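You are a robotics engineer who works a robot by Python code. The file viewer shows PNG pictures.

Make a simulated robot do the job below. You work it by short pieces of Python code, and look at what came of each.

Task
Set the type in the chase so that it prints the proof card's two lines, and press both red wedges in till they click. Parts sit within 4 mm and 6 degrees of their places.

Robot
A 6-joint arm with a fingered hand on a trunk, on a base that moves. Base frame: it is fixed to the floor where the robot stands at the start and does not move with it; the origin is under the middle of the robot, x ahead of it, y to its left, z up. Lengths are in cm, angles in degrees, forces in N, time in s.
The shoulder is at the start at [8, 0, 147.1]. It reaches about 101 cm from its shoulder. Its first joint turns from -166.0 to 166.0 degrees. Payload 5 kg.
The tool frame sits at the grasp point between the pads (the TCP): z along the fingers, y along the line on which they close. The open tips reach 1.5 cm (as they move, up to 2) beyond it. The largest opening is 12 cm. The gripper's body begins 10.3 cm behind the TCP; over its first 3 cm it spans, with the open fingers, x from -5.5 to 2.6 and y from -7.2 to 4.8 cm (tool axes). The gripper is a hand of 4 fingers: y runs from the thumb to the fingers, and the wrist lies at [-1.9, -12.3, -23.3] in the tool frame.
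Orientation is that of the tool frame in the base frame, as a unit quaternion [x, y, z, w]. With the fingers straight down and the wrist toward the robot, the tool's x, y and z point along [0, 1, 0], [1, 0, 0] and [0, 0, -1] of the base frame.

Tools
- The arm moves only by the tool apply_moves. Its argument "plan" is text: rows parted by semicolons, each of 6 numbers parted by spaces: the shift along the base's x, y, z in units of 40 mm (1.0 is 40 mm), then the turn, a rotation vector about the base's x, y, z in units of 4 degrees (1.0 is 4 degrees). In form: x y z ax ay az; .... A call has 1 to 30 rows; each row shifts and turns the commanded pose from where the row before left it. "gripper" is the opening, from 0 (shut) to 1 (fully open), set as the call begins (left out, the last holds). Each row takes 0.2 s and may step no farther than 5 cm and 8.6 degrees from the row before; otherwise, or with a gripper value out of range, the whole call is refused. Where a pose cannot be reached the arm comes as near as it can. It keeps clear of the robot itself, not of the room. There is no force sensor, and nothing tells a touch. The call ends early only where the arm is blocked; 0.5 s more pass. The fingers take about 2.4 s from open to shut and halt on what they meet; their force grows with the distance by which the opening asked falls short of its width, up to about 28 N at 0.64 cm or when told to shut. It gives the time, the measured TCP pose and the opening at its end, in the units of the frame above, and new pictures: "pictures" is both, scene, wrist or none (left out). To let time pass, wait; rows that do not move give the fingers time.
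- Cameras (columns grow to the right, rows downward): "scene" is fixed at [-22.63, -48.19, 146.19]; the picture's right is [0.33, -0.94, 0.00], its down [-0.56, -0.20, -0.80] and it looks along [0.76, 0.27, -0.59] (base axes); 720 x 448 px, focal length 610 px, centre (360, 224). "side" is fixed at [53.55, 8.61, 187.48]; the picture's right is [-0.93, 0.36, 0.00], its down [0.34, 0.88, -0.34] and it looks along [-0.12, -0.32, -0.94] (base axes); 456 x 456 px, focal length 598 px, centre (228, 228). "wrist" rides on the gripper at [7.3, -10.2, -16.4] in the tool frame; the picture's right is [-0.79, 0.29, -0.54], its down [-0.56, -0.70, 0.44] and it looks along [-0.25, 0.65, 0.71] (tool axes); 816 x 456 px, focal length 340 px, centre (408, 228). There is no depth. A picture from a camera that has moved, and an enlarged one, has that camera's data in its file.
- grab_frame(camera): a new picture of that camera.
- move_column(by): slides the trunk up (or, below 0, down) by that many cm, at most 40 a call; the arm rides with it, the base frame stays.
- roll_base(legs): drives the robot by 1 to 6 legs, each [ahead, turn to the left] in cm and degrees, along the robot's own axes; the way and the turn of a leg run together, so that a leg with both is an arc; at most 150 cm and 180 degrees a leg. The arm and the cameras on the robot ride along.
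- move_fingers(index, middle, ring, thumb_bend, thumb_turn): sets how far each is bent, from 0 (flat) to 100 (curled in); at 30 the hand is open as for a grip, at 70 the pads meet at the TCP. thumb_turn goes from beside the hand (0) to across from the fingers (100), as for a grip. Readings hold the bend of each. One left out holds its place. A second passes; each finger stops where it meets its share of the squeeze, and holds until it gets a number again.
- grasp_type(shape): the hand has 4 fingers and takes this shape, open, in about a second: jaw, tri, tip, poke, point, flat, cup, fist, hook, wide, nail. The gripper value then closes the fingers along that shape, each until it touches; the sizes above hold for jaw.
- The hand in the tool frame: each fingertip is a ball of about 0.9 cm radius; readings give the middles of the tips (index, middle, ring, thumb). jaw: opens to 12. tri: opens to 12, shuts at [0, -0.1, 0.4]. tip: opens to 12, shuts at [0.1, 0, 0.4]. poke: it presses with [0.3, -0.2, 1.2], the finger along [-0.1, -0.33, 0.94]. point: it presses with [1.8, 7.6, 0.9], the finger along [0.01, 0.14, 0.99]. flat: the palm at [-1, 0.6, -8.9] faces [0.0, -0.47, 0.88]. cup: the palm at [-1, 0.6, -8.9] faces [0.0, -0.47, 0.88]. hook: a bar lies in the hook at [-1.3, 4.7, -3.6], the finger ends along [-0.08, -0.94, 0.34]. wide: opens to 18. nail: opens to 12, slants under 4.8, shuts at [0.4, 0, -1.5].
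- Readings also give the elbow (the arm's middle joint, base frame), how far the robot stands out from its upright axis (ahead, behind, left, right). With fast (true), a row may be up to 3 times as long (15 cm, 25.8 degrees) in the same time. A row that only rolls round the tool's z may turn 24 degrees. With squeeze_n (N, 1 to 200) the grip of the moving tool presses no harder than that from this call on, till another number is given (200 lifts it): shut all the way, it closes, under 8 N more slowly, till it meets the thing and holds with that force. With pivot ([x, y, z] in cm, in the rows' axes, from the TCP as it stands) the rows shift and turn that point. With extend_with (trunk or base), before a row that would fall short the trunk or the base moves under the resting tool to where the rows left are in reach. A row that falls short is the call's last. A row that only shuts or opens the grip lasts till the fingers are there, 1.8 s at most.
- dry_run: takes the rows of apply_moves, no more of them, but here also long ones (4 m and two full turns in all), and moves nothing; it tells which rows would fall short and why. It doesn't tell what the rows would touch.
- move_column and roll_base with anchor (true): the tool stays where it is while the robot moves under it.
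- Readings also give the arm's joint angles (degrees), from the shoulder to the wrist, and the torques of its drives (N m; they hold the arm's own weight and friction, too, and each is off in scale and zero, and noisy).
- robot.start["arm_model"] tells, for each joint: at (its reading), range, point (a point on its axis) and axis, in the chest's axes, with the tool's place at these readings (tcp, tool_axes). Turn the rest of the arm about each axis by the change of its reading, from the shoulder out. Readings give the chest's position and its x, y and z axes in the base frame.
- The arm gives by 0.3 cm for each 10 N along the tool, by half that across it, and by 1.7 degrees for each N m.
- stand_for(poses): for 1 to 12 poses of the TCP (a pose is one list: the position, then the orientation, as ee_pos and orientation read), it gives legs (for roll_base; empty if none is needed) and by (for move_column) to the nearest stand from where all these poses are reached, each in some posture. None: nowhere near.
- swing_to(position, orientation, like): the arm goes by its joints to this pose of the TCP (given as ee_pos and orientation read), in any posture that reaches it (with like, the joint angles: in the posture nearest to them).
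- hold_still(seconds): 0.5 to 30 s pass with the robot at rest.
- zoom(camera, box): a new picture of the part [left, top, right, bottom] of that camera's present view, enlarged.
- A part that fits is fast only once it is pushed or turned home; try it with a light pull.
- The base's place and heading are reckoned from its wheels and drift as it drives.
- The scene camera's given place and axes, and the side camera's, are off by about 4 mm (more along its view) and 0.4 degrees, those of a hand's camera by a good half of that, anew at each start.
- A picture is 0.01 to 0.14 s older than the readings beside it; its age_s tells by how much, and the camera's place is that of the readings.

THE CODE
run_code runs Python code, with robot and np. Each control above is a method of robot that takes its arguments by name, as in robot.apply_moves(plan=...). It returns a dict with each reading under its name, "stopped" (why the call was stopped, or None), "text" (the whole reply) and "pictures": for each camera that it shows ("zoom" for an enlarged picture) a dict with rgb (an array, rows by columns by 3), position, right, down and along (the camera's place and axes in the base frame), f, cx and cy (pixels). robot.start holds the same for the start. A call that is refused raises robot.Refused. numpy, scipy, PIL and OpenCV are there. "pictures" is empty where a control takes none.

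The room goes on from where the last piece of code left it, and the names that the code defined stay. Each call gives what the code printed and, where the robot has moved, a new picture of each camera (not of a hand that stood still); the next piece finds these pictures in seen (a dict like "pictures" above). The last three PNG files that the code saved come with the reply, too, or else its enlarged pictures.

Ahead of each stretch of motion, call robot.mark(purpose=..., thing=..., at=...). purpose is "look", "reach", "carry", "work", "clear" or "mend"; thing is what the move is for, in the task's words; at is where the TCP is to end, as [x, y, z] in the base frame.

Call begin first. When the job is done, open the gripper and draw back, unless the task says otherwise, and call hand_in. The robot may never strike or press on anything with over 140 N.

Request:
begin()

```text
The code runs in /workdir/runs/start0.
time_s: 0.0
ee_pos: [65.03, 29.78, 104.19]
orientation: [0.707, 0.707, 0.0, 0.0]
grip_width: 11.97
shape: jaw
bend: [30.0, 30.0, 30.0, 30.0, 97.0]
fingertips: [[0.82, 6.78, 0.38], [-1.36, 6.92, 0.47], [-3.64, 6.88, 0.06], [0.0, -6.92, 0.21]]
joint angles: [-31.9, 26.9, 0.0, 95.5, -18.6, -89.8, 26.5]
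joint torques: [-0.08, 26.58, 1.6, 9.98, -0.29, 1.45, 0.11]
elbow: [26.72, 11.53, 112.43]
trunk travel left (down, up): [-75.0, 9.0]
robot x, y, heading: [0.04, -0.21, 0.1]
stands out: [74.2, 29.6, 38.9, 33.8]
chest position: [0.07, 0.05, 147.06]
chest axes: [[1.0, 0.0, -0.0001], [0.0, 1.0, -0.0001], [0.0001, 0.0001, 1.0]]
at 0 s; pictures: scene, wrist, side
```

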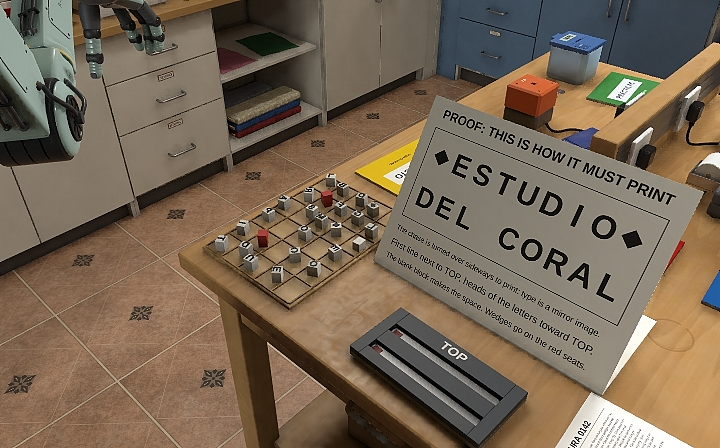

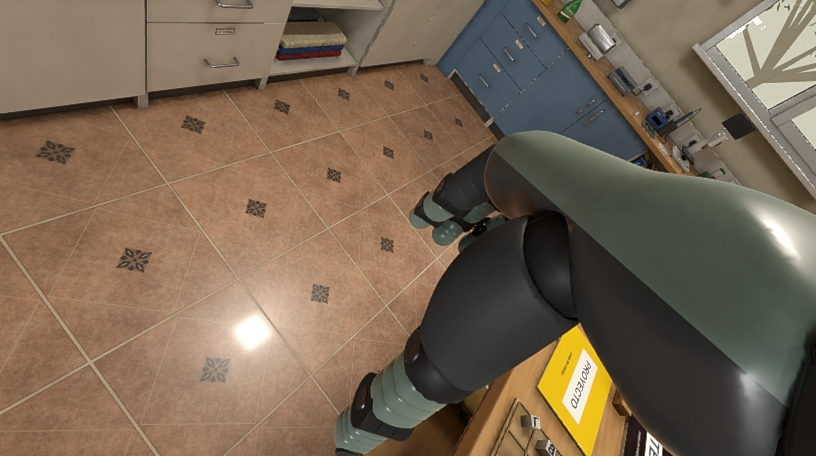

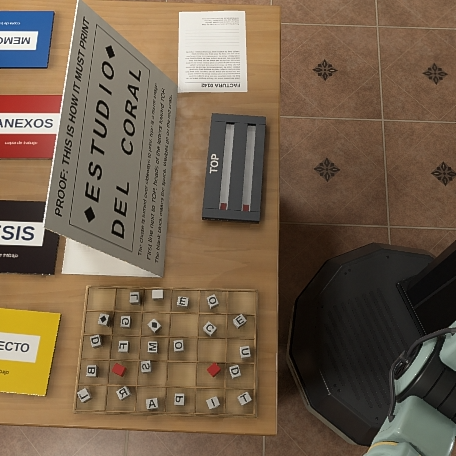

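```python
from PIL import Image
import cv2, json
print({k:(v if k!='pictures' else list(v.keys())) for k,v in robot.start.items()})
def sv(p,name):
    Image.fromarray(p['rgb']).save(name)
r=robot.zoom(camera='side',box=[65,270,275,430]); z1=r['pictures']['zoom']; sv(z1,'z1.png'); print({k:(v if k!='rgb' else v.shape) for k,v in z1.items()})
r=robot.zoom(camera='side',box=[175,100,295,235]); z2=r['pictures']['zoom']; sv(z2,'z2.png'); print({k:(v if k!='rgb' else v.shape) for k,v in z2.items()})
r=robot.zoom(camera='scene',box=[365,90,715,400]); z3=r['pictures']['zoom']; sv(z3,'z3.png'); print({k:(v if k!='rgb' else v.shape) for k,v in z3.items()})
```

```text
{'stopped': None, 'text': 'time_s: 0.0\nee_pos: [65.03, 29.78, 104.19]\norientation: [0.707, 0.707, 0.0, 0.0]\ngrip_width: 11.97\nshape: jaw\nbend: [30.0, 30.0, 30.0, 30.0, 97.0]\nfingertips: [[0.82, 6.78, 0.38], [-1.36, 6.92, 0.47], [-3.64, 6.88, 0.06], [0.0, -6.92, 0.21]]\njoint angles: [-31.9, 26.9, 0.0, 95.5, -18.6, -89.8, 26.5]\njoint torques: [-0.08, 26.58, 1.6, 9.98, -0.29, 1.45, 0.11]\nelbow: [26.72, 11.53, 112.43]\ntrunk travel left (down, up): [-75.0, 9.0]\nrobot x, y, heading: [0.04, -0.21, 0.1]\nstands out: [74.2, 29.6, 38.9, 33.8]\nchest position: [0.07, 0.05, 147.06]\nchest axes: [[1.0, 0.0, -0.0001], [0.0, 1.0, -0.0001], [0.0001, 0.0001, 1.0]]', 'time_s': 0.0, 'ee_pos': [65.03, 29.78, 104.19], 'orientation': [0.707, 0.707, 0.0, 0.0], 'grip_width': 11.97, 'shape': 'jaw', 'bend': [30.0, 30.0, 30.0, 30.0, 97.0], 'fingertips': [[0.82, 6.78, 0.38], [-1.36, 6.92, 0.47], [-3.64, 6.88, 0.06], [0.0, -6.92, 0.21]], 'joint angles': [-31.9, 26.9, 0.0, 95.5, -18.6, -89.8, 26.5], 'joint torques': [-0.08, 26.58, 1.6, 9.98, -0.29, 1.45, 0.11], 'elbow': [26.72, 11.53, 112.43], 'trunk travel left (down, up)': [-75.0,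 9.0], 'robot x, y, heading': [0.04, -0.21, 0.1], 'stands out': [74.2, 29.6, 38.9, 33.8], 'chest position': [0.07, 0.05, 147.06], 'chest axes': [[1.0, 0.0, -0.0001], [0.0, 1.0, -0.0001], [0.0001, 0.0001, 1.0]], 'pictures': ['scene', 'wrist', 'side'], 'arm_model': {'at': [-31.95, 26.9, 0.0, 95.51, -18.55, -89.83, 26.53], 'range': [[-164.0, 164.0], [-66.0, 124.0], [0.0, 0.0], [2.0, 147.0], [-164.0, 164.0], [-115.0, 115.0], [-172.0, 172.0]], 'point': [[7.99, -0.02, 10.51], [7.99, -0.01, 0.01], [12.68, 2.91, -10.88], [26.55, 11.56, -34.54], [36.1, 17.52, -31.98], [52.66, 27.84, -19.59], [56.87, 27.84, -25.18]], 'axis': [[0.0001, 0.0001, -1.0], [0.5291, -0.8485, 0.0], [0.0, 0.0, 0.0], [0.5291, -0.8485, 0.0], [0.7162, 0.4466, 0.5362], [0.3569, -0.8947, 0.2685], [0.6018, 0.0003, -0.7987]], 'slides': [False, False, False, False, False, False, False], 'tcp': [64.95, 29.8, -42.89], 'tool_axes': [[-0.0002, 1.0, 0.0003], [1.0, 0.0002, 0.0], [0.0, 0.0003, -1.0]]}}
{'position': array([ 53.55,   8.61, 187.48]), 'right': array([-0.9336,  0.3584,  0.    ]), 'down': array([ 0.3366,  0.8768, -0.3434]), 'along': array([-0.1231, -0.3206, -0.9392]), 'f': 1297.4, 'cx': 353.9, 'cy': -36.9, 'age_s': 0.047, 'rgb': (456, 456, 3)}
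{'position': array([ 53.55,   8.61, 187.48]), 'right': array([-0.9336,  0.3584,  0.    ]), 'down': array([ 0.3366,  0.8768, -0.3434]), 'along': array([-0.1231, -0.3206, -0.9392]), 'f': 2018.2, 'cx': 204.4, 'cy': 432.4, 'age_s': 0.047, 'rgb': (456, 456, 3)}
{'position': array([-22.63, -48.19, 146.19]), 'right': array([ 0.3348, -0.9423,  0.    ]), 'down': array([-0.5602, -0.199 , -0.8041]), 'along': array([ 0.7577,  0.2692, -0.5945]), 'f': 881.1, 'cx': 199.7, 'cy': 193.7, 'age_s': 0.022, 'rgb': (448, 720, 3)}
at 0 s; pictures: z1.png, z2.png, z3.png
```

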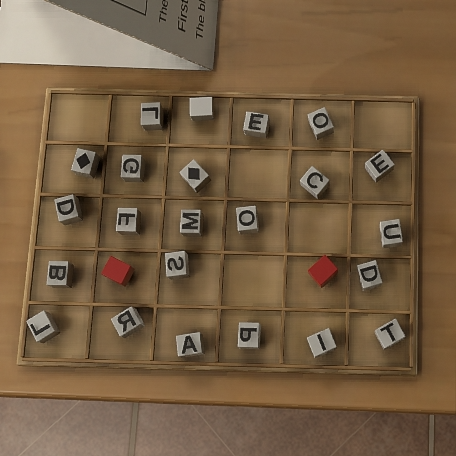

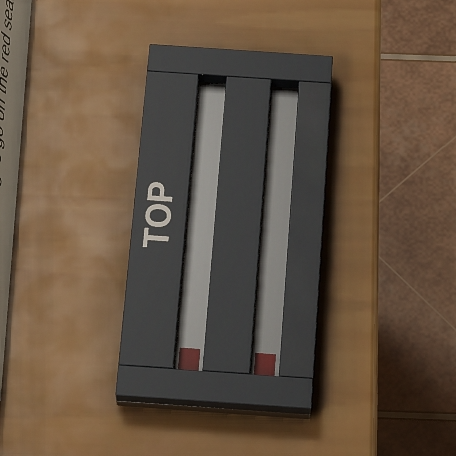

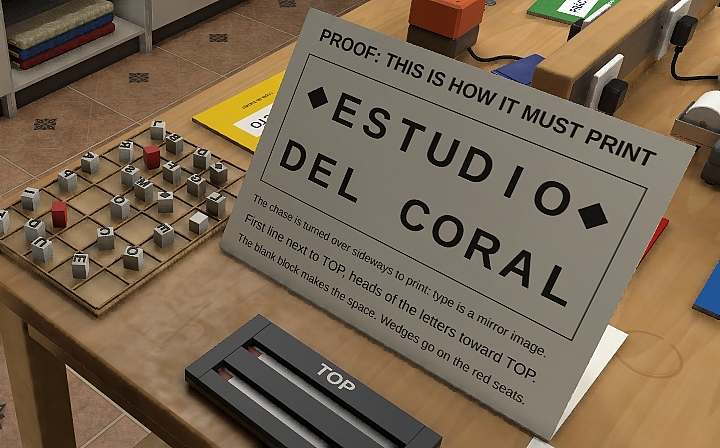

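```python
Z={}
def zoom(cam,box,name=None,scale=None):
    r=robot.zoom(camera=cam,box=box); p=r['pictures']['zoom']
    if name:
        Z[name]=p
        im=Image.fromarray(p['rgb'])
        if scale: im=im.resize((int(im.width*scale),int(im.height*scale)),Image.LANCZOS)
        im.save(name+'.png')
    return p
ps=[]
boxes=[[70,280,146,356],[130,280,206,356],[190,280,266,356],[70,345,146,421],[130,345,206,421],[190,345,266,421]]
for i,b in enumerate(boxes):
    ps.append(zoom('side',b)); Z['t%d'%i]=ps[-1]
big=np.vstack([np.hstack([p['rgb'] for p in ps[:3]]),np.hstack([p['rgb'] for p in ps[3:]])])
Image.fromarray(big).save('tray.png')
a=zoom('scene',[190,160,400,315],'s_tray',2)
a=zoom('scene',[340,295,540,448],'s_chase',2)
```

```text
at 0 s; pictures: tray.png, s_tray.png, s_chase.png
```

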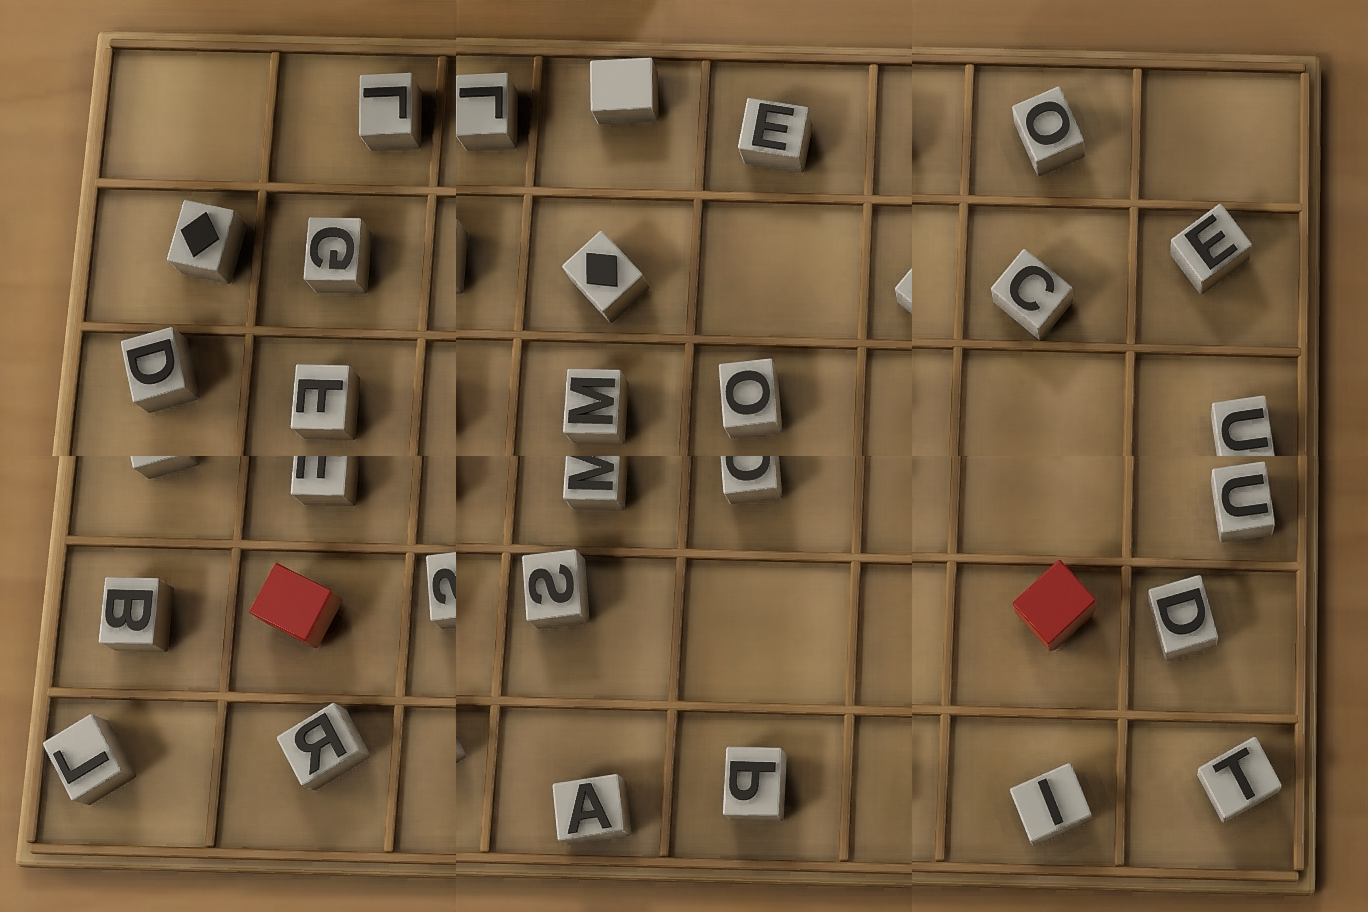

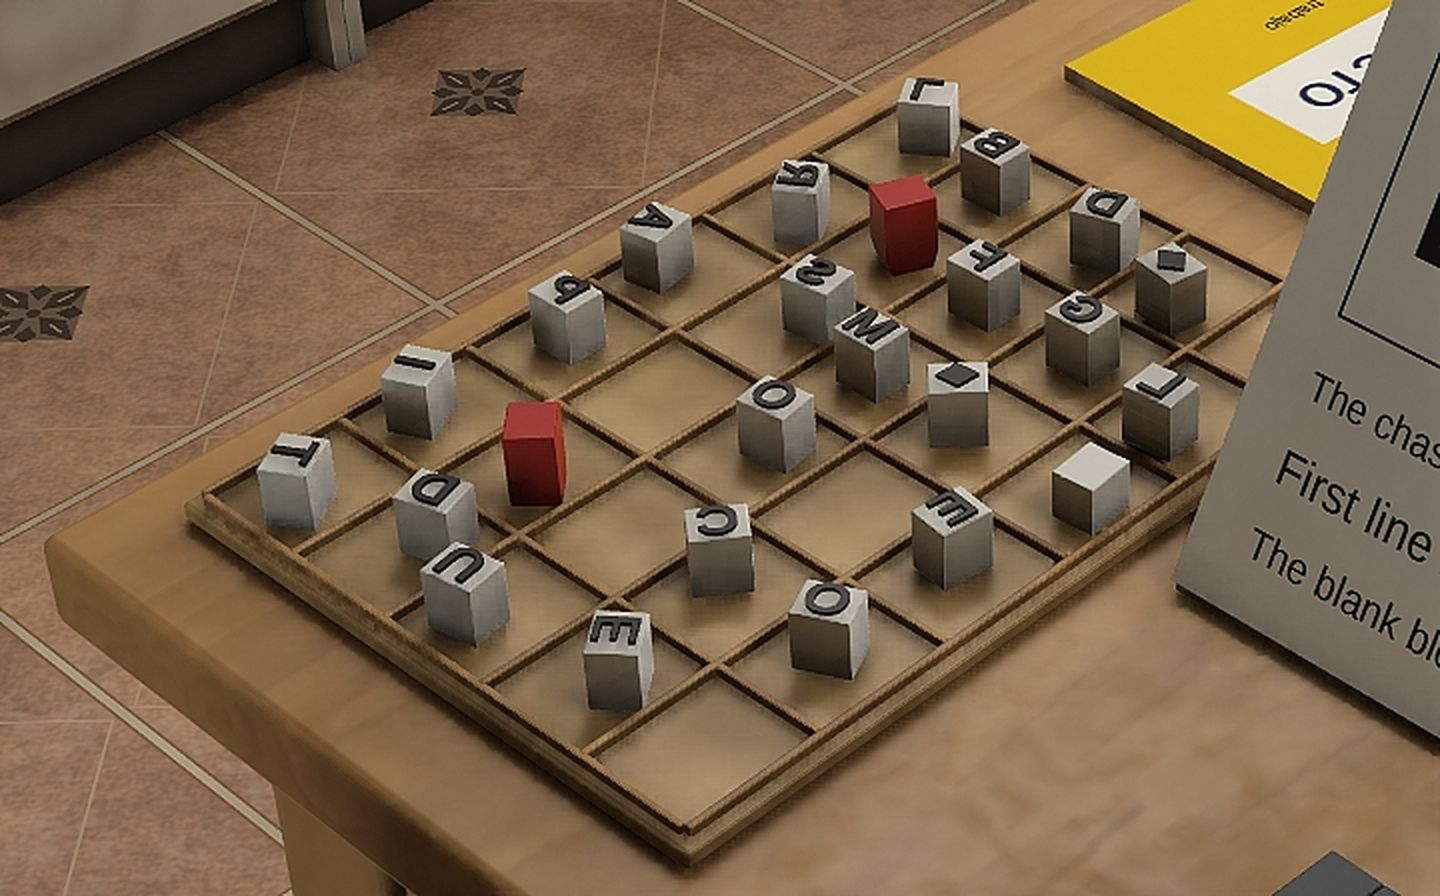

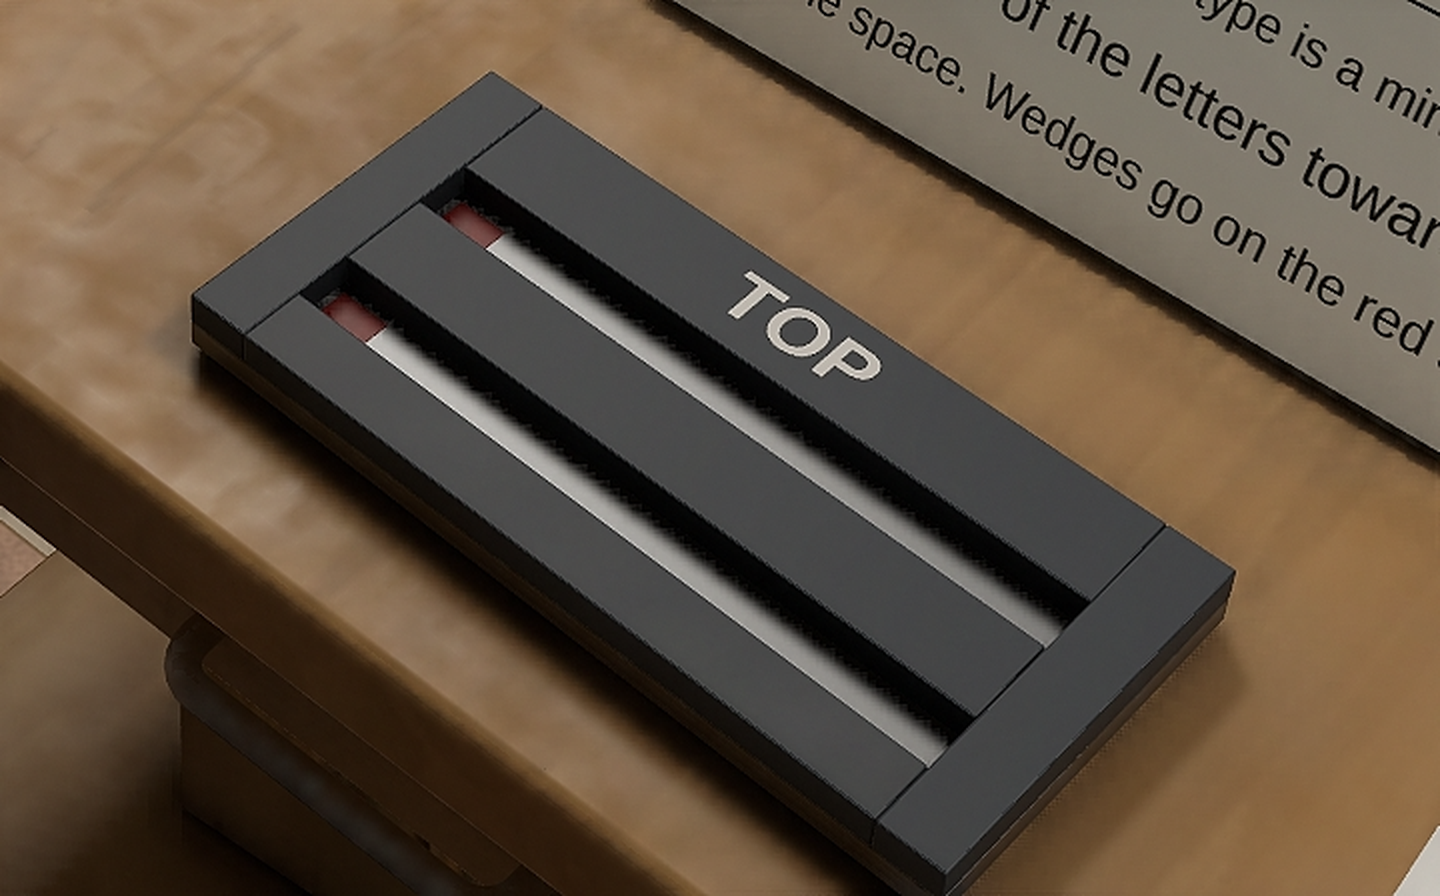

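```python
def ray(p,u,v):
    d=np.array(p['along'])+np.array(p['right'])*(u-p['cx'])/p['f']+np.array(p['down'])*(v-p['cy'])/p['f']
    return np.array(p['position'],float), d/np.linalg.norm(d)
def proj(p,X):
    d=np.asarray(X,float)-np.array(p['position'])
    z=d@np.array(p['along'])
    return np.stack([p['cx']+p['f']*(d@np.array(p['right']))/z, p['cy']+p['f']*(d@np.array(p['down']))/z],-1)
def tri(rays):
    A=np.zeros((3,3));b=np.zeros(3)
    for o,d in rays:
        M=np.eye(3)-np.outer(d,d);A+=M;b+=M@o
    X=np.linalg.solve(A,b)
    return X,[np.linalg.norm(np.cross(X-o,d)) for o,d in rays]
def onz(p,u,v,z):
    o,d=ray(p,u,v); return o+d*(z-o[2])/d[2]
a=zoom('side',[195,160,271,236],'c_near',3)
a=zoom('side',[200,100,276,176],'c_far',3)
for k in Z: print(k,Z[k]['f'],Z[k]['cx'],Z[k]['cy'])
```

```text
t0 3585.0 948.0 -312.0
t1 3585.0 588.0 -312.0
t2 3585.0 228.0 -312.0
t3 3585.0 948.0 -702.0
t4 3585.0 588.0 -702.0
t5 3585.0 228.0 -702.0
s_tray 1762.2 547.9 185.0
s_chase 1785.3 125.8 -207.9
c_near 3585.0 198.0 408.0
c_far 3585.0 168.0 768.0
at 0 s; pictures: c_near.png, c_far.png
```

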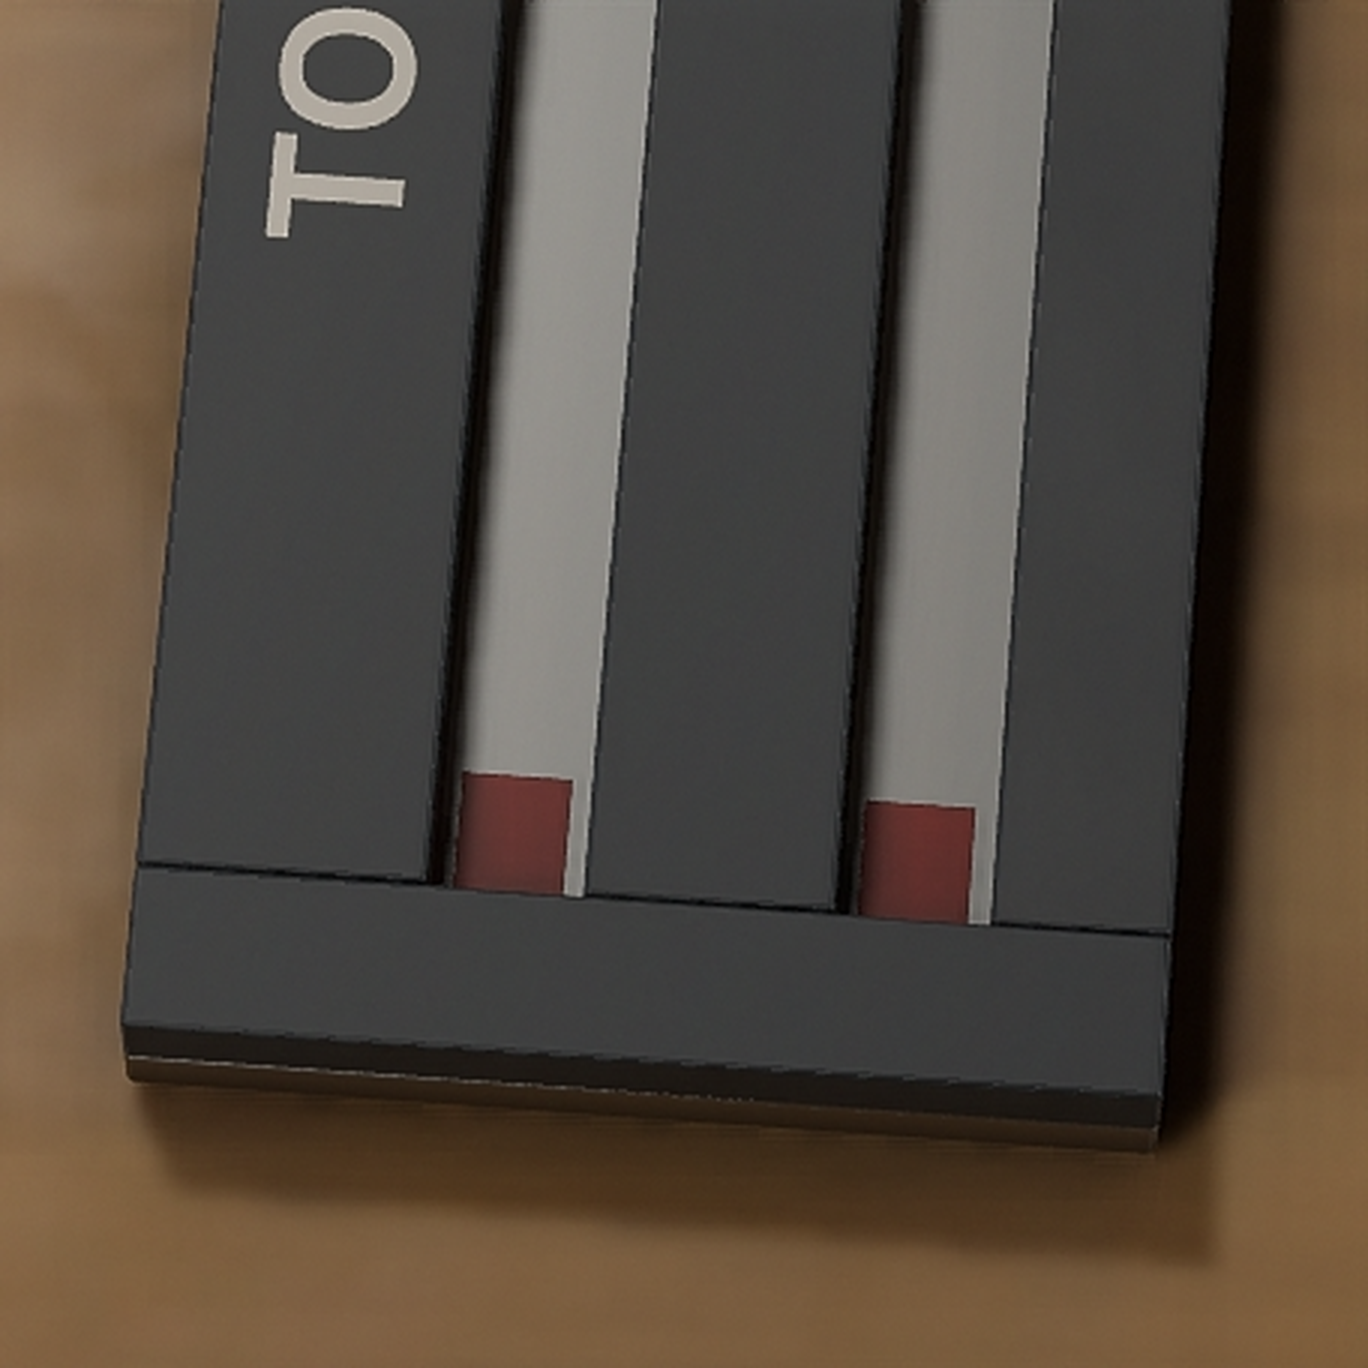

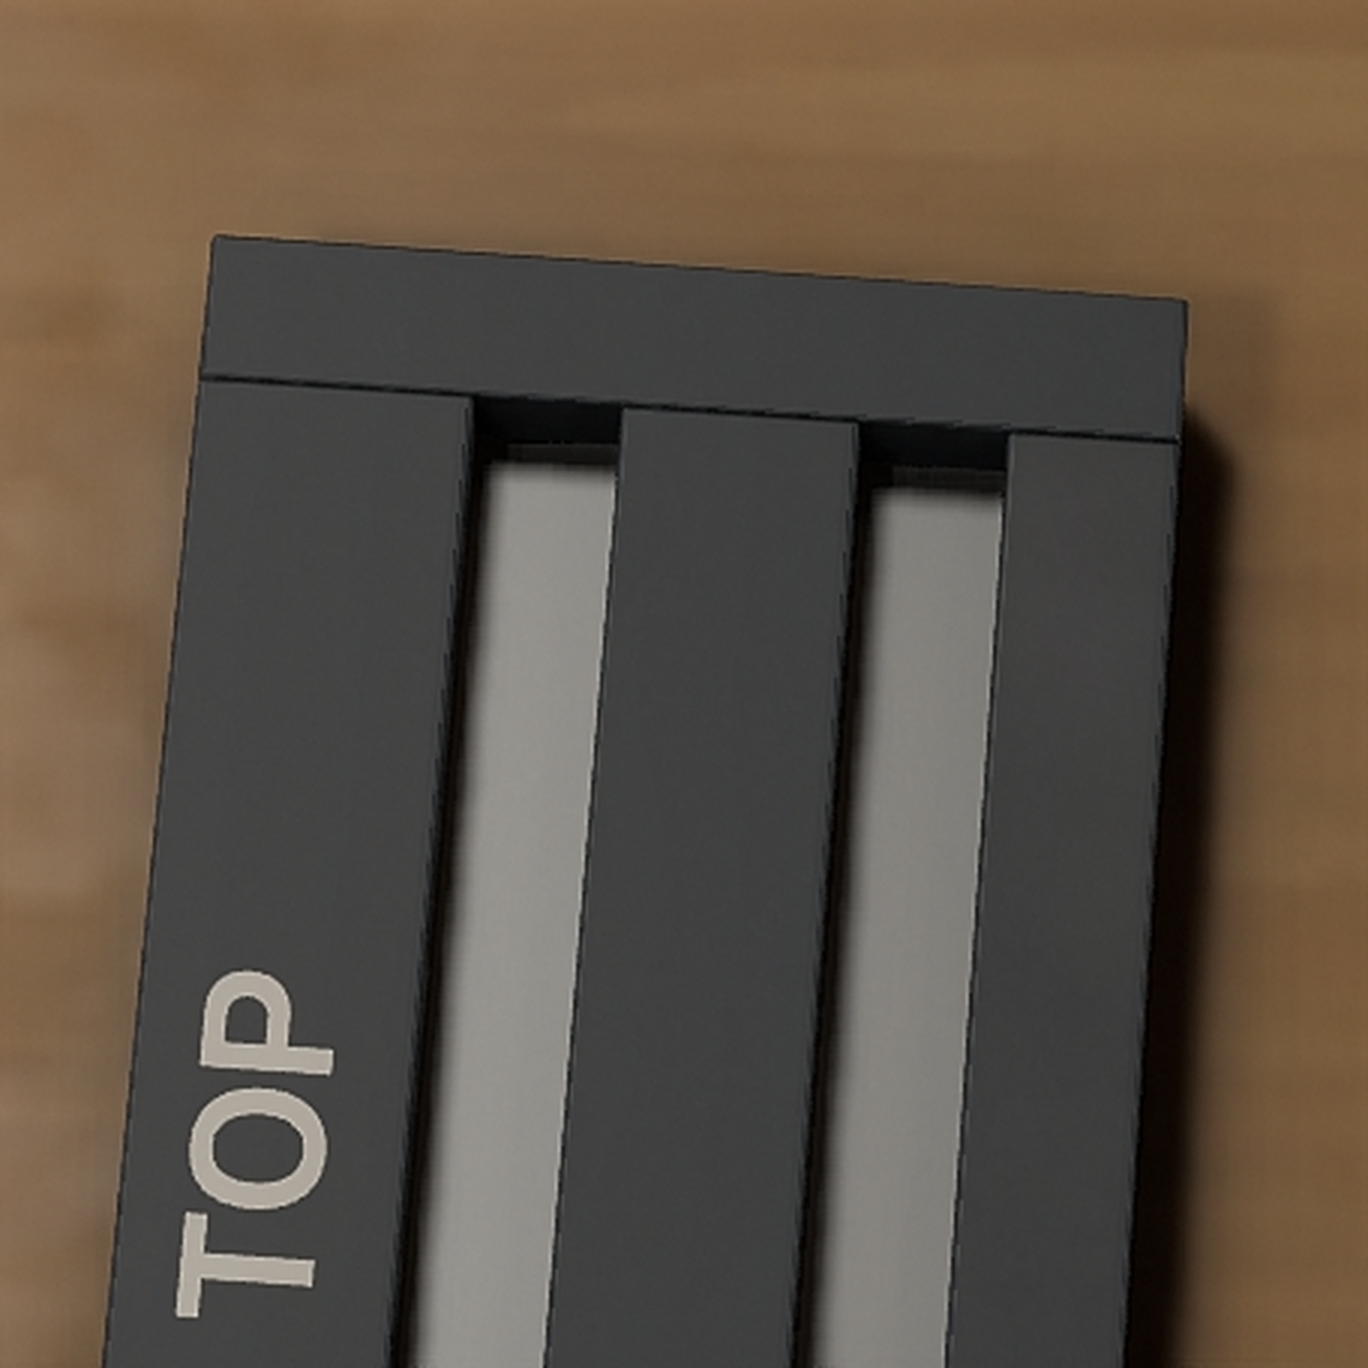

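```python
def T2(n1,uv1,s1,n2,uv2,s2):
    return tri([ray(Z[n1],uv1[0]/s1,uv1[1]/s1),ray(Z[n2],uv2[0]/s2,uv2[1]/s2)])
pts={
 'near_top':('c_near',(122,1022),(491,71)),
 'near_bot':('c_near',(1162,1096),(192,293)),
 'far_top':('c_far',(214,236),(1235,570)),
 'far_bot':('c_far',(1188,300),(945,875)),
 's1_n_t':('c_near',(430,882),(466,166)),
 's1_n_b':('c_near',(584,896),(420,203)),
 's2_n_t':('c_near',(836,912),(347,257)),
 's2_n_b':('c_near',(991,924),(301,294)),
 's1_f_t':('c_far',(472,396),(1091,601)),
 's1_f_b':('c_far',(622,407),(1043,649)),
 's2_f_t':('c_far',(858,423),(975,716)),
 's2_f_b':('c_far',(1009,432),(926,766)),
 'red1':('c_near',(463,771),(505,232)),
 'red2':('c_near',(868,801),(386,325)),
}
C={}
for k,(n,a,b) in pts.items():
    X,e=T2(n,a,3,'s_chase',b,2); C[k]=X; print(k,X.round(2),np.round(e,2))
for a,b in [('near_top','near_bot'),('far_top','far_bot'),('near_top','far_top'),('near_bot','far_bot'),('s1_n_t','s1_n_b'),('s2_n_t','s2_n_b'),('s1_n_t','s1_f_t'),('s2_n_t','s2_f_t'),('s1_n_t','s2_n_t')]:
    d=C[b]-C[a];print(a,b,np.linalg.norm(d).round(3),np.degrees(np.arctan2(d[1],d[0])).round(2))
# tray
def tp(u,v):
    i=int(u//456)+3*int(v//456); return ray(Z['t%d'%i],u%456,v%456)
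for nm,a,b in [('T',(1238,775),(296,452)),('L',(82,752),(928,89)),('O',(1047,122),(828,599)),('dia',(199,234),(1171,260)),('dia2',(602,270),(957,374)),('blank',(621,84),(1091,466)),('red',(1050,600),(533,419)),('red',(290,599),(902,192)),('x1',(1136,207),(716,663)),('x2',(221,696),(879,215))]:
    X,e=tri([tp(*a),ray(Z['s_tray'],b[0]/2,b[1]/2)]);print(nm,X.round(2),np.round(e,2))
```

```text
near_top [ 43.29 -31.66  80.42] [0.24 0.24]
near_bot [ 33.29 -26.94  80.52] [0.16 0.16]
far_top [ 33.52 -52.12  80.55] [0.34 0.34]
far_bot [ 23.5  -47.39  80.64] [0.3 0.3]
s1_n_t [ 39.68 -32.01  80.48] [0.19 0.19]
s1_n_b [ 38.17 -31.29  80.38] [0.21 0.21]
s2_n_t [ 35.74 -30.14  80.47] [0.19 0.19]
s2_n_b [ 34.24 -29.44  80.43] [0.18 0.18]
s1_f_t [ 31.53 -49.16  80.58] [0.31 0.31]
s1_f_b [ 29.96 -48.41  80.52] [0.36 0.36]
s2_f_t [ 27.59 -47.26  80.63] [0.3 0.3]
s2_f_b [ 26.02 -46.53  80.61] [0.33 0.33]
red1 [ 38.75 -33.41  79.54] [0.24 0.24]
red2 [ 34.78 -31.52  79.55] [0.22 0.22]
near_top near_bot 11.055 154.74
far_top far_bot 11.076 154.69
near_top far_top 22.672 -115.53
near_bot far_bot 22.664 -115.58
s1_n_t s1_n_b 1.676 154.33
s2_n_t s2_n_b 1.655 155.09
s1_n_t s1_f_t 18.989 -115.44
s2_n_t s2_f_t 18.963 -115.46
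s1_n_t s2_n_t 4.364 154.57
T [48.13  2.39 81.32] [0.04 0.04]
L [73.58 -7.98 81.39] [0.15 0.15]
O [ 47.18 -15.46  81.4 ] [0.15 0.15]
dia [ 66.64 -19.25  81.34] [0.2 0.2]
dia2 [ 58.45 -14.98  81.38] [0.15 0.15]
blank [ 56.1  -20.25  80.9 ] [0.18 0.18]
red [51.4  -4.   81.87] [0.11 0.11]
red [66.67 -9.85 81.85] [0.17 0.17]
x1 [ 45.5  -12.52  79.49] [0.07 0.07]
x2 [69.57 -8.11 78.83] [0.55 0.55]
at 0 s; pictures: none, as the robot has not moved
```

```python
from scipy.spatial.transform import Rotation as Rot
from scipy.optimize import least_squares
from scipy import ndimage as ndi
# rough centres in the tray mosaic
rough={'L1':(387,102),'sp':(621,84),'E1':(774,128),'O1':(1047,122),'d1':(199,234),'G':(332,248),'d2':(602,270),'C':(1031,287),'E2':(1210,243),
'D1':(150,362),'F':(320,396),'M':(592,398),'O2':(747,391),'U':(1242,497),'B':(130,609),'w2':(290,599),'S':(551,584),'w1':(1050,600),'D2':(1180,610),
'L2':(82,752),'R':(320,740),'A':(589,806),'P':(753,778),'I':(1049,800),'T':(1238,775)}
top={k:81.37 for k in rough}; top['sp']=80.9; top['w1']=top['w2']=81.86
P0={}
for k,(u,v) in rough.items():
    o,d=tp(u,v); P0[k]=o+d*(top[k]-o[2])/d[2]
side0=robot.start['pictures']['side']; scene0=robot.start['pictures']['scene']
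def zoom_at(cam,X,base=None,w=76):
    base=base or (side0 if cam=='side' else scene0)
    u,v=proj(base,X)
    H,W=base['rgb'].shape[:2]
    if cam=='side': hw,hh=w/2,w/2
    else: hw,hh=w/2*W/H,w/2
    u=min(max(u,hw),W-hw); v=min(max(v,hh),H-hh)
    return zoom(cam,[int(round(u-hw)),int(round(v-hh)),int(round(u-hw))+int(round(2*hw)),int(round(v-hh))+int(round(2*hh))])
def rectify(p,Xc,up_deg,half=2.0,n=260,z=None):
    a=np.radians(up_deg); up=np.array([np.cos(a),np.sin(a),0]); rt=np.array([np.sin(a),-np.cos(a),0])
    s=(np.arange(n)+0.5)/n*2*half-half
    G=np.asarray(Xc)[None,None]+s[None,:,None]*rt-s[:,None,None]*up
    uv=proj(p,G).astype(np.float32)-0.5
    return cv2.remap(p['rgb'],uv[...,0],uv[...,1],cv2.INTER_CUBIC)
ZS={k:zoom_at('side',P0[k]) for k in P0}
ZC={k:zoom_at('scene',P0[k]) for k in P0}
TOPDEG=-25.45
tiles=[]
for k in P0:
    t=rectify(ZS[k],P0[k],TOPDEG).copy(); cv2.putText(t,k,(3,20),0,0.7,(255,255,0),2); tiles.append(t)
Image.fromarray(np.vstack([np.hstack(tiles[i*5:i*5+5]) for i in range(5)])).save('rect.png')
for k in P0: print(k,P0[k].round(2))
for nm,a,b in [('card_top_near',(45,228),(438,96)),('card_bot_near',(163,277),(374,261)),('card_top_far',(77,0),(701,189)),('card_bot_far',(178,78),(601,394))]:
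    X,e=tri([ray(side0,*a),ray(scene0,*b)]);print(nm,X.round(2),np.round(e,2))
```

```text
L1 [ 60.26 -21.25  81.37]
sp [ 56.19 -20.41  80.9 ]
E1 [ 52.31 -17.34  81.37]
O1 [ 47.26 -15.6   81.37]
d1 [ 66.74 -19.42  81.37]
G [ 63.16 -17.6   81.37]
d2 [ 58.53 -15.11  81.37]
C [ 49.45 -11.09  81.37]
E2 [ 44.01 -10.41  81.37]
D1 [ 69.2  -16.29  81.37]
F [ 64.82 -13.54  81.37]
M [ 60.01 -11.63  81.37]
O2 [ 55.68 -10.19  81.37]
U [45.16 -4.9  81.37]
B [ 71.24 -11.47  81.37]
w2 [ 66.76 -10.    81.86]
S [62.22 -8.77 81.37]
w1 [51.46 -4.09 81.86]
D2 [48.03 -2.53 81.37]
L2 [73.66 -8.11 81.37]
R [67.21 -5.99 81.37]
A [63.16 -2.49 81.37]
P [58.54 -1.54 81.37]
I [53.43  1.07 81.37]
T [48.15  2.36 81.37]
card_top_near [ 67.95 -29.46 104.23] [0.07 0.07]
card_bot_near [ 54.16 -23.6   78.74] [0.14 0.14]
card_top_far [ 51.88 -67.25 104.69] [0.4 0.4]
card_bot_far [ 37.02 -61.82  80.53] [1.01 1.01]
at 0 s; pictures: rect.png
```

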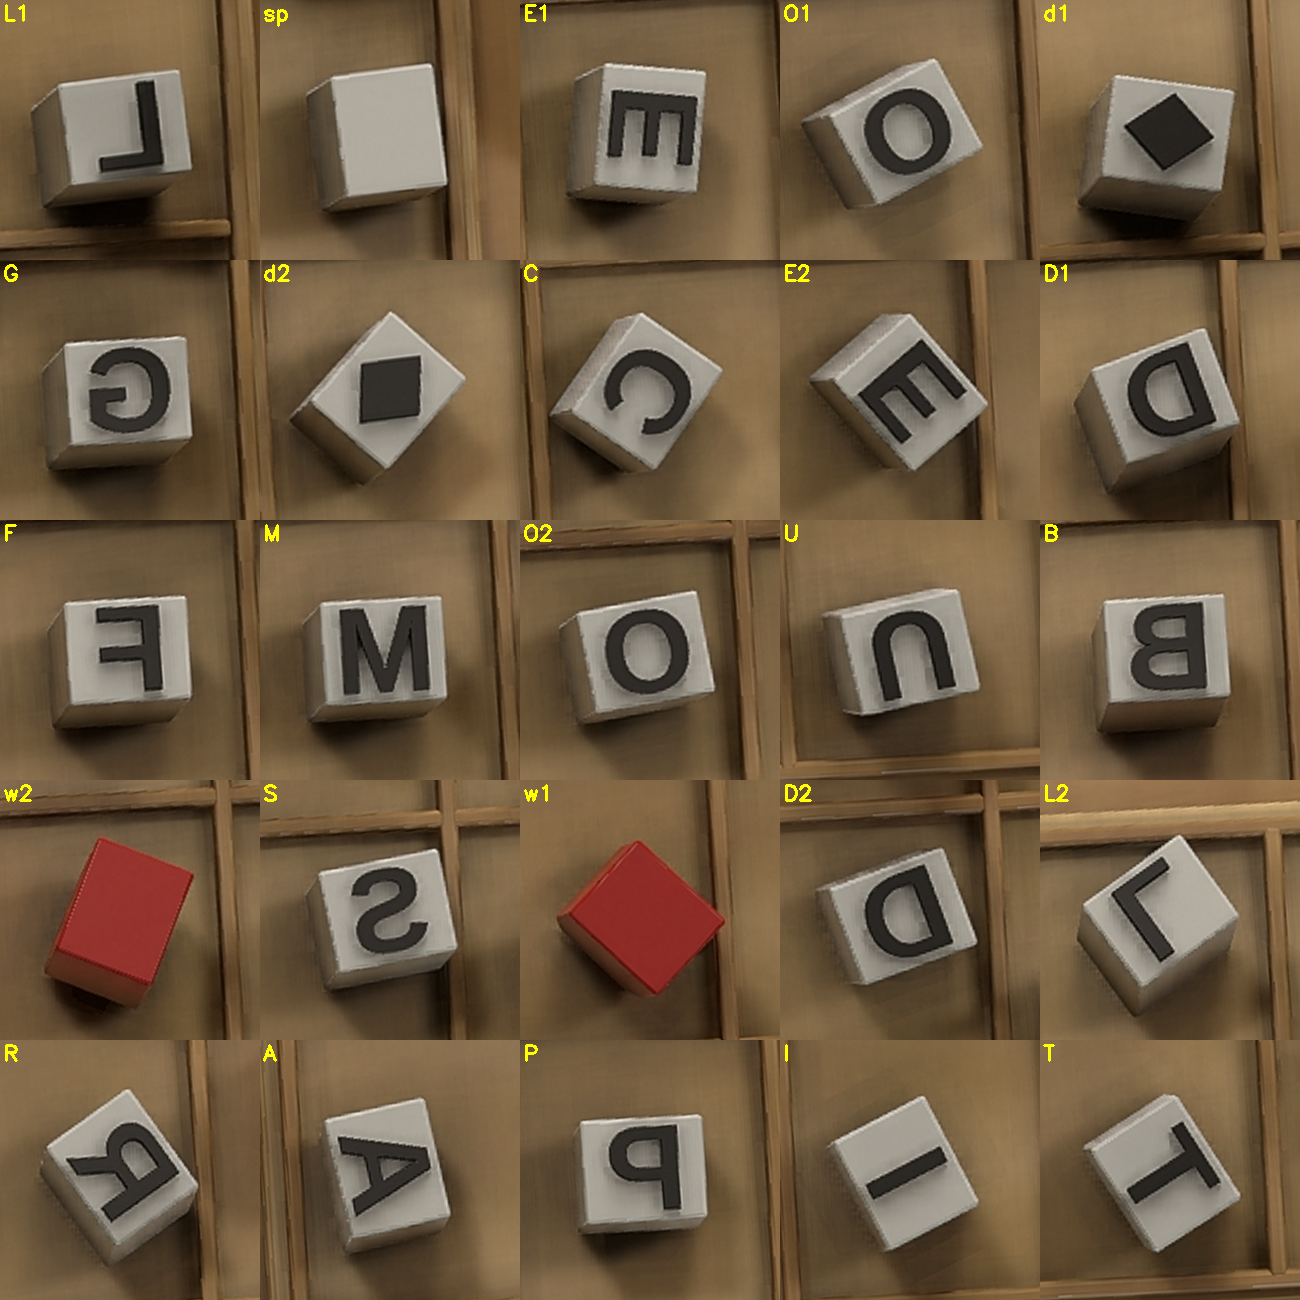

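```python
AM=robot.start['arm_model']; print(AM)
q0=np.array(AM['at']); JP=np.array(AM['point']); JA=np.array(AM['axis']); RNG=np.array(AM['range'])
tcp0=np.array(AM['tcp']); R0=np.array(AM['tool_axes']).T
def fk(q,chest=(0.07,0.05,147.06),pts=False):
    R=np.eye(3); t=np.zeros(3); out=[]
    for i in range(7):
        out.append(R@JP[i]+t+chest)
        if np.linalg.norm(JA[i])<0.5: continue
        Ri=Rot.from_rotvec(JA[i]/np.linalg.norm(JA[i])*np.radians(q[i]-q0[i])).as_matrix()
        t=t+R@(JP[i]-Ri@JP[i]); R=R@Ri
    if pts: return np.array(out)
    return R@tcp0+t+np.array(chest), R@R0
def Ryaw(deg):
    a=np.radians(deg); y=np.array([np.cos(a),np.sin(a),0]); z=np.array([0,0,-1.]); return np.stack([np.cross(y,z),y,z],1)
IDX=[0,1,3,4,5,6]
def ik(pos,R,qs,cz=147.06,bounded=True):
    def f(x):
        q=np.zeros(7);q[IDX]=x
        p,Rr=fk(q,(0.07,0.05,cz))
        return np.r_[p-pos,30*Rot.from_matrix(Rr@R.T).as_rotvec()]
    x0=np.array(qs,float)[IDX]
    if bounded:
        x0=np.clip(x0,RNG[IDX,0]+.1,RNG[IDX,1]-.1); s=least_squares(f,x0,bounds=(RNG[IDX,0],RNG[IDX,1]))
    else: s=least_squares(f,x0)
    q=np.zeros(7);q[IDX]=s.x
    return q,np.linalg.norm(s.fun)
print(Ryaw(0))
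for nm,pos in [('U',[45.2,-4.9,81]),('L2',[73.7,-8.1,81]),('E2',[44,-10.4,81]),('ch_far',[28,-44,82]),('ch_near',[35,-33,82])]:
  for cz in [147.06,155]:
    print(nm,cz)
    for sgn in (1,-1):
        q=q0.copy(); line=[]
        for a in range(0,sgn*211,sgn*30):
            q,e=ik(np.array(pos),Ryaw(a),q,cz,False)
            ok=e<0.05 and np.all(q>=RNG[:,0]-1e-6) and np.all(q<=RNG[:,1]+1e-6)
            print('   ',a,q[IDX].round(0),round(e,2),'ok' if ok else 'X')
```

```text
ok
    30 [ 25. -11. 104.  31. -72. -59.] 0.0 ok
    60 [ 27.  -2.  95.  37. -91. -86.] 0.0 ok
    90 [  24.    7.   85.   35. -106. -108.] 0.0 ok
    120 [  18.   14.   76.   27. -116. -132.] 0.0 X
    150 [  11.   17.   71.   14. -123. -157.] 0.0 X
    180 [   3.   17.   71.   -3. -125. -184.] 0.0 X
    210 [  -4.   13.   77.  -19. -122. -212.] 0.0 X
    0 [ 16. -17. 109.  11. -56. -19.] 0.0 ok
    -30 [  1. -18. 109. -20. -60.  34.] 0.0 ok
    -60 [ -9. -12. 105. -35. -80.  71.] 0.0 ok
    -90 [ -12.   -3.   96.  -37. -100.   97.] 0.0 ok
    -120 [  -9.    6.   86.  -31. -114.  122.] 0.0 ok
    -150 [  -4.   13.   77.  -19. -122.  148.] 0.0 X
    -180 [   3.   17.   71.   -3. -125.  176.] 0.0 X
    -210 [  11.   17.   71.   14. -123.  203.] 0.0 X
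U 155
    0 [ 16. -15.  94.  13. -44. -22.] 0.0 ok
    30 [ 25.  -9.  89.  34. -61. -67.] 0.0 ok
    60 [ 27.   0.  79.  38. -80. -94.] 0.0 ok
    90 [  24.    9.   68.   33.  -94. -116.] 0.0 ok
    120 [  18.   17.   57.   24. -102. -139.] 0.0 ok
    150 [  11.   22.   50.   12. -107. -161.] 0.0 ok
    180 [   3.   21.   51.   -2. -109. -183.] 0.0 X
    210 [  -4.   16.   58.  -16. -108. -207.] 0.0 X
    0 [ 16. -15.  94.  13. -44. -22.] 0.0 ok
    -30 [  1. -15.  94. -23. -48.  40.] 0.0 ok
    -60 [ -9. -10.  89. -37. -69.  79.] 0.0 ok
    -90 [-12.  -1.  81. -36. -89. 106.] 0.0 ok
    -120 [  -9.    8.   69.  -28. -102.  129.] 0.0 ok
    -150 [  -4.   16.   58.  -16. -108.  153.] 0.0 ok
    -180 [   3.   21.   51.   -2. -109.  177.] 0.0 X
    -210 [  11.   22.   50.   12. -107.  199.] 0.0 X
L2 147.06
    0 [ 11.  25.  58.   9. -47. -15.] 0.0 ok
    30 [ 16.  34.  44.  32. -55. -59.] 0.0 ok
    60 [ 18.  51.  12.  42. -59. -99.] 1.7 X
    90 [  16.   53.   12.   36.  -72. -119.] 5.75 X
    120 [  13.   54.   12.   26.  -83. -140.] 8.92 X
    150 [   9.   55.   12.   12.  -89. -162.] 10.64 X
    180 [   5.   55.   12.   -3.  -91. -185.] 10.57 X
    210 [   0.   54.   12.  -18.  -88. -208.] 8.73 X
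    0 [ 11.  25.  58.   9. -47. -15.] 0.0 ok
    -30 [  4.  25.  59. -20. -51.  34.] 0.0 ok
    -60 [ -2.  33.  46. -36. -64.  74.] 0.0 ok
    -90 [ -4.  50.  12. -40. -69. 110.] 1.39 X
    -120 [ -2.  53.  12. -30. -80. 131.] 5.47 X
    -150 [  0.  54.  12. -18. -88. 152.] 8.73 X
    -180 [  5.  55.  12.  -3. -91. 175.] 10.57 X
    -210 [  9.  55.  12.  12. -89. 198.] 10.64 X
L2 155
    0 [ 11.  34.  29.  14. -27. -21.] 0.0 ok
    30 [ 16.  43.  12.  46. -35. -79.] 1.85 X
    60 [  17.   45.   12.   45.  -51. -103.] 5.58 X
    90 [  16.   48.   12.   37.  -64. -123.] 9.3 X
    120 [  13.   49.   12.   26.  -74. -142.] 12.24 X
    150 [   9.   50.   12.   12.  -81. -163.] 13.84 X
    180 [   5.   50.   12.   -3.  -83. -185.] 13.78 X
    210 [   1.   49.   12.  -17.  -80. -207.] 12.07 X
    0 [ 11.  34.  29.  14. -27. -21.] 0.0 ok
    -30 [  4.  33.  30. -29. -33.  47.] 0.0 ok
    -60 [ -1.  43.  12. -47. -45.  93.] 1.6 X
    -90 [ -3.  45.  12. -41. -60. 114.] 5.3 X
    -120 [ -2.  47.  12. -31. -72. 133.] 9.05 X
    -150 [  1.  49.  12. -17. -80. 153.] 12.07 X
    -180 [  5.  50.  12.  -3. -83. 175.] 13.78 X
    -210 [  9.  50.  12.  12. -81. 197.] 13.84 X
E2 147.06
    0 [ 28. -16. 108.  19. -60. -32.] 0.0 ok
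    30 [ 35.  -8. 102.  34. -78. -68.] 0.0 ok
    60 [ 35.   1.  92.  37. -95. -92.] 0.0 ok
    90 [  31.    9.   82.   33. -109. -115.] 0.0 ok
    120 [  25.   15.   74.   23. -119. -139.] 0.0 X
    150 [  17.   18.   70.    9. -124. -165.] 0.0 X
    180 [  10.   16.   72.   -7. -125. -192.] 0.0 X
    210 [   3.   11.   79.  -23. -121. -220.] 0.0 X
    0 [ 28. -16. 108.  19. -60. -32.] 0.0 ok
    -30 [ 14. -18. 110. -12. -56.  20.] 0.0 ok
    -60 [  2. -14. 106. -32. -74.  62.] 0.0 ok
    -90 [ -3.  -6.  99. -37. -95.  90.] 0.0 ok
    -120 [  -2.    3.   89.  -33. -111.  115.] 0.0 ok
    -150 [   3.   11.   79.  -23. -121.  140.] 0.0 X
    -180 [  10.   16.   72.   -7. -125.  168.] 0.0 X
    -210 [  17.   18.   70.    9. -124.  195.] 0.0 X
E2 155
    0 [ 28. -14.  93.  22. -48. -38.] 0.0 ok
    30 [ 35.  -7.  86.  36. -67. -76.] 0.0 ok
    60 [  35.    3.   76.   37.  -84. -101.] 0.0 ok
    90 [  31.   12.   65.   31.  -97. -123.] 0.0 ok
    120 [  25.   19.   55.   21. -104. -145.] 0.0 ok
    150 [  17.   22.   50.    8. -108. -167.] 0.0 ok
    180 [  10.   20.   52.   -6. -109. -190.] 0.0 X
    210 [   3.   14.   61.  -20. -107. -214.] 0.0 X
    0 [ 28. -14.  93.  22. -48. -38.] 0.0 ok
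    -30 [ 14. -16.  95. -14. -44.  23.] 0.0 ok
    -60 [  2. -12.  91. -35. -63.  70.] 0.0 ok
    -90 [ -3.  -4.  83. -37. -84.  99.] 0.0 ok
    -120 [ -2.   6.  73. -31. -99. 122.] 0.0 ok
    -150 [   3.   14.   61.  -20. -107.  146.] 0.0 ok
    -180 [  10.   20.   52.   -6. -109.  170.] 0.0 ok
    -210 [  17.   22.   50.    8. -108.  193.] 0.0 X
ch_far 147.06
    0 [ 81.  12.  79.  37. -86. -81.] 0.0 ok
    30 [  79.   22.   65.   35.  -99. -107.] 0.0 ok
    60 [  74.   32.   49.   27. -107. -133.] 0.0 ok
    90 [  69.   39.   36.   13. -110. -158.] 0.0 ok
    120 [  63.   39.   36.   -2. -112. -183.] 0.0 X
    150 [  57.   32.   48.  -17. -114. -209.] 0.0 X
    180 [  53.   23.   64.  -30. -109. -237.] 0.0 X
    210 [  51.   13.   79.  -37.  -97. -264.] 0.0 X
    0 [ 81.  12.  79.  37. -86. -81.] 0.0 ok
    -30 [ 78.   3.  91.  28. -70. -52.] 0.0 ok
    -60 [ 71.  -2.  97.   7. -59. -12.] 0.0 ok
    -90 [ 60.  -2.  97. -19. -63.  33.] 0.0 ok
    -120 [ 53.   4.  91. -34. -80.  69.] 0.0 ok
    -150 [ 51.  13.  79. -37. -97.  96.] 0.0 ok
    -180 [  53.   23.   64.  -30. -109.  123.] 0.0 ok
    -210 [  57.   32.   48.  -17. -114.  151.] 0.0 ok
ch_far 155
    0 [ 81.  15.  62.  38. -74. -90.] 0.0 ok
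    30 [  79.   28.   42.   35.  -84. -117.] 0.0 ok
    60 [  74.   44.   12.   26.  -83. -144.] 0.85 X
    90 [  69.   45.   12.   13.  -89. -163.] 2.39 X
    120 [  63.   45.   12.   -2.  -91. -182.] 2.41 X
    150 [  57.   44.   12.  -16.  -89. -202.] 0.9 X
    180 [  53.   28.   41.  -29.  -93. -228.] 0.0 X
    210 [  51.   15.   61.  -37.  -85. -255.] 0.0 X
    0 [ 81.  15.  62.  38. -74. -90.] 0.0 ok
    -30 [ 78.   5.  75.  32. -58. -60.] 0.0 ok
    -60 [ 71.  -1.  82.   9. -45. -15.] 0.0 ok
    -90 [ 60.  -1.  82. -23. -50.  39.] 0.0 ok
    -120 [ 53.   5.  75. -37. -68.  77.] 0.0 ok
    -150 [ 51.  15.  61. -37. -85. 105.] 0.0 ok
    -180 [ 53.  28.  41. -29. -93. 132.] 0.0 ok
    -210 [ 57.  44.  12. -16. -89. 158.] 0.9 X
ch_near 147.06
    0 [ 67.  -0.  95.  34. -80. -69.] 0.0 ok
    30 [ 67.   9.  84.  37. -97. -94.] 0.0 ok
    60 [  63.   18.   72.   32. -109. -118.] 0.0 ok
    90 [  57.   24.   62.   21. -117. -143.] 0.0 X
    120 [  51.   26.   58.    6. -121. -169.] 0.0 X
    150 [  44.   24.   62.  -10. -122. -197.] 0.0 X
    180 [  38.   18.   72.  -25. -118. -225.] 0.0 X
    210 [  35.    9.   84.  -35. -107. -251.] 0.0 X
    0 [ 67.  -0.  95.  34. -80. -69.] 0.0 ok
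    -30 [ 62.  -8. 103.  21. -64. -36.] 0.0 ok
    -60 [ 51. -11. 106.  -7. -58.  11.] 0.0 ok
    -90 [ 40.  -8. 103. -29. -72.  54.] 0.0 ok
    -120 [ 34.  -0.  95. -37. -91.  84.] 0.0 ok
    -150 [  35.    9.   84.  -35. -107.  109.] 0.0 ok
    -180 [  38.   18.   72.  -25. -118.  135.] 0.0 X
    -210 [  44.   24.   62.  -10. -122.  163.] 0.0 X
ch_near 155
    0 [ 67.   2.  80.  36. -69. -77.] 0.0 ok
    30 [  67.   11.   67.   37.  -85. -103.] 0.0 ok
    60 [  63.   21.   52.   30.  -95. -126.] 0.0 ok
    90 [  57.   30.   38.   19. -100. -150.] 0.0 ok
    120 [  51.   34.   30.    6. -101. -172.] 0.0 ok
    150 [  44.   30.   38.   -9. -104. -194.] 0.0 X
    180 [  38.   21.   52.  -23. -103. -218.] 0.0 X
    210 [  35.   12.   67.  -33.  -95. -243.] 0.0 X
    0 [ 67.   2.  80.  36. -69. -77.] 0.0 ok
    -30 [ 62.  -6.  88.  24. -51. -42.] 0.0 ok
    -60 [ 51.  -9.  91.  -8. -45.  13.] 0.0 ok
    -90 [ 40.  -6.  88. -32. -60.  61.] 0.0 ok
    -120 [ 34.   2.  79. -38. -80.  92.] 0.0 ok
    -150 [ 35.  12.  67. -33. -95. 117.] 0.0 ok
    -180 [  38.   21.   52.  -23. -103.  142.] 0.0 ok
    -210 [  44.   30.   38.   -9. -104.  166.] 0.0 ok
at 0 s; pictures: none, as the robot has not moved
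```

```python
def crop(p,X,h=90,s=4):
    u,v=proj(p,X); M=np.array([[s,0,(h-u+0.5)*s-0.5],[0,s,(h-v+0.5)*s-0.5]])
    return cv2.warpAffine(p['rgb'],M,(int(2*h*s),int(2*h*s)),flags=cv2.INTER_CUBIC)
t=[crop(ZC[k],P0[k]-[0,0,1.2],80,3) for k in ['w1','w2','sp','d2','T','E2']]
Image.fromarray(np.vstack([np.hstack(t[:3]),np.hstack(t[3:])])).save('a.png')
t=[crop(ZS[k],P0[k]-[0,0,0.6],60,4) for k in ['w1','w2','sp','d2','S','d1']]
Image.fromarray(np.vstack([np.hstack(t[:3]),np.hstack(t[3:])])).save('b.png')
p=zoom_at('scene',C['s1_n_b']*0.5+C['s2_n_t']*0.5); Z['seat']=p
Image.fromarray(p['rgb']).resize((1440,896),Image.LANCZOS).point(lambda v:min(255,int((v/255)**0.6*255))).save('c.png')
```

```text
at 0 s; pictures: a.png, b.png, c.png
```

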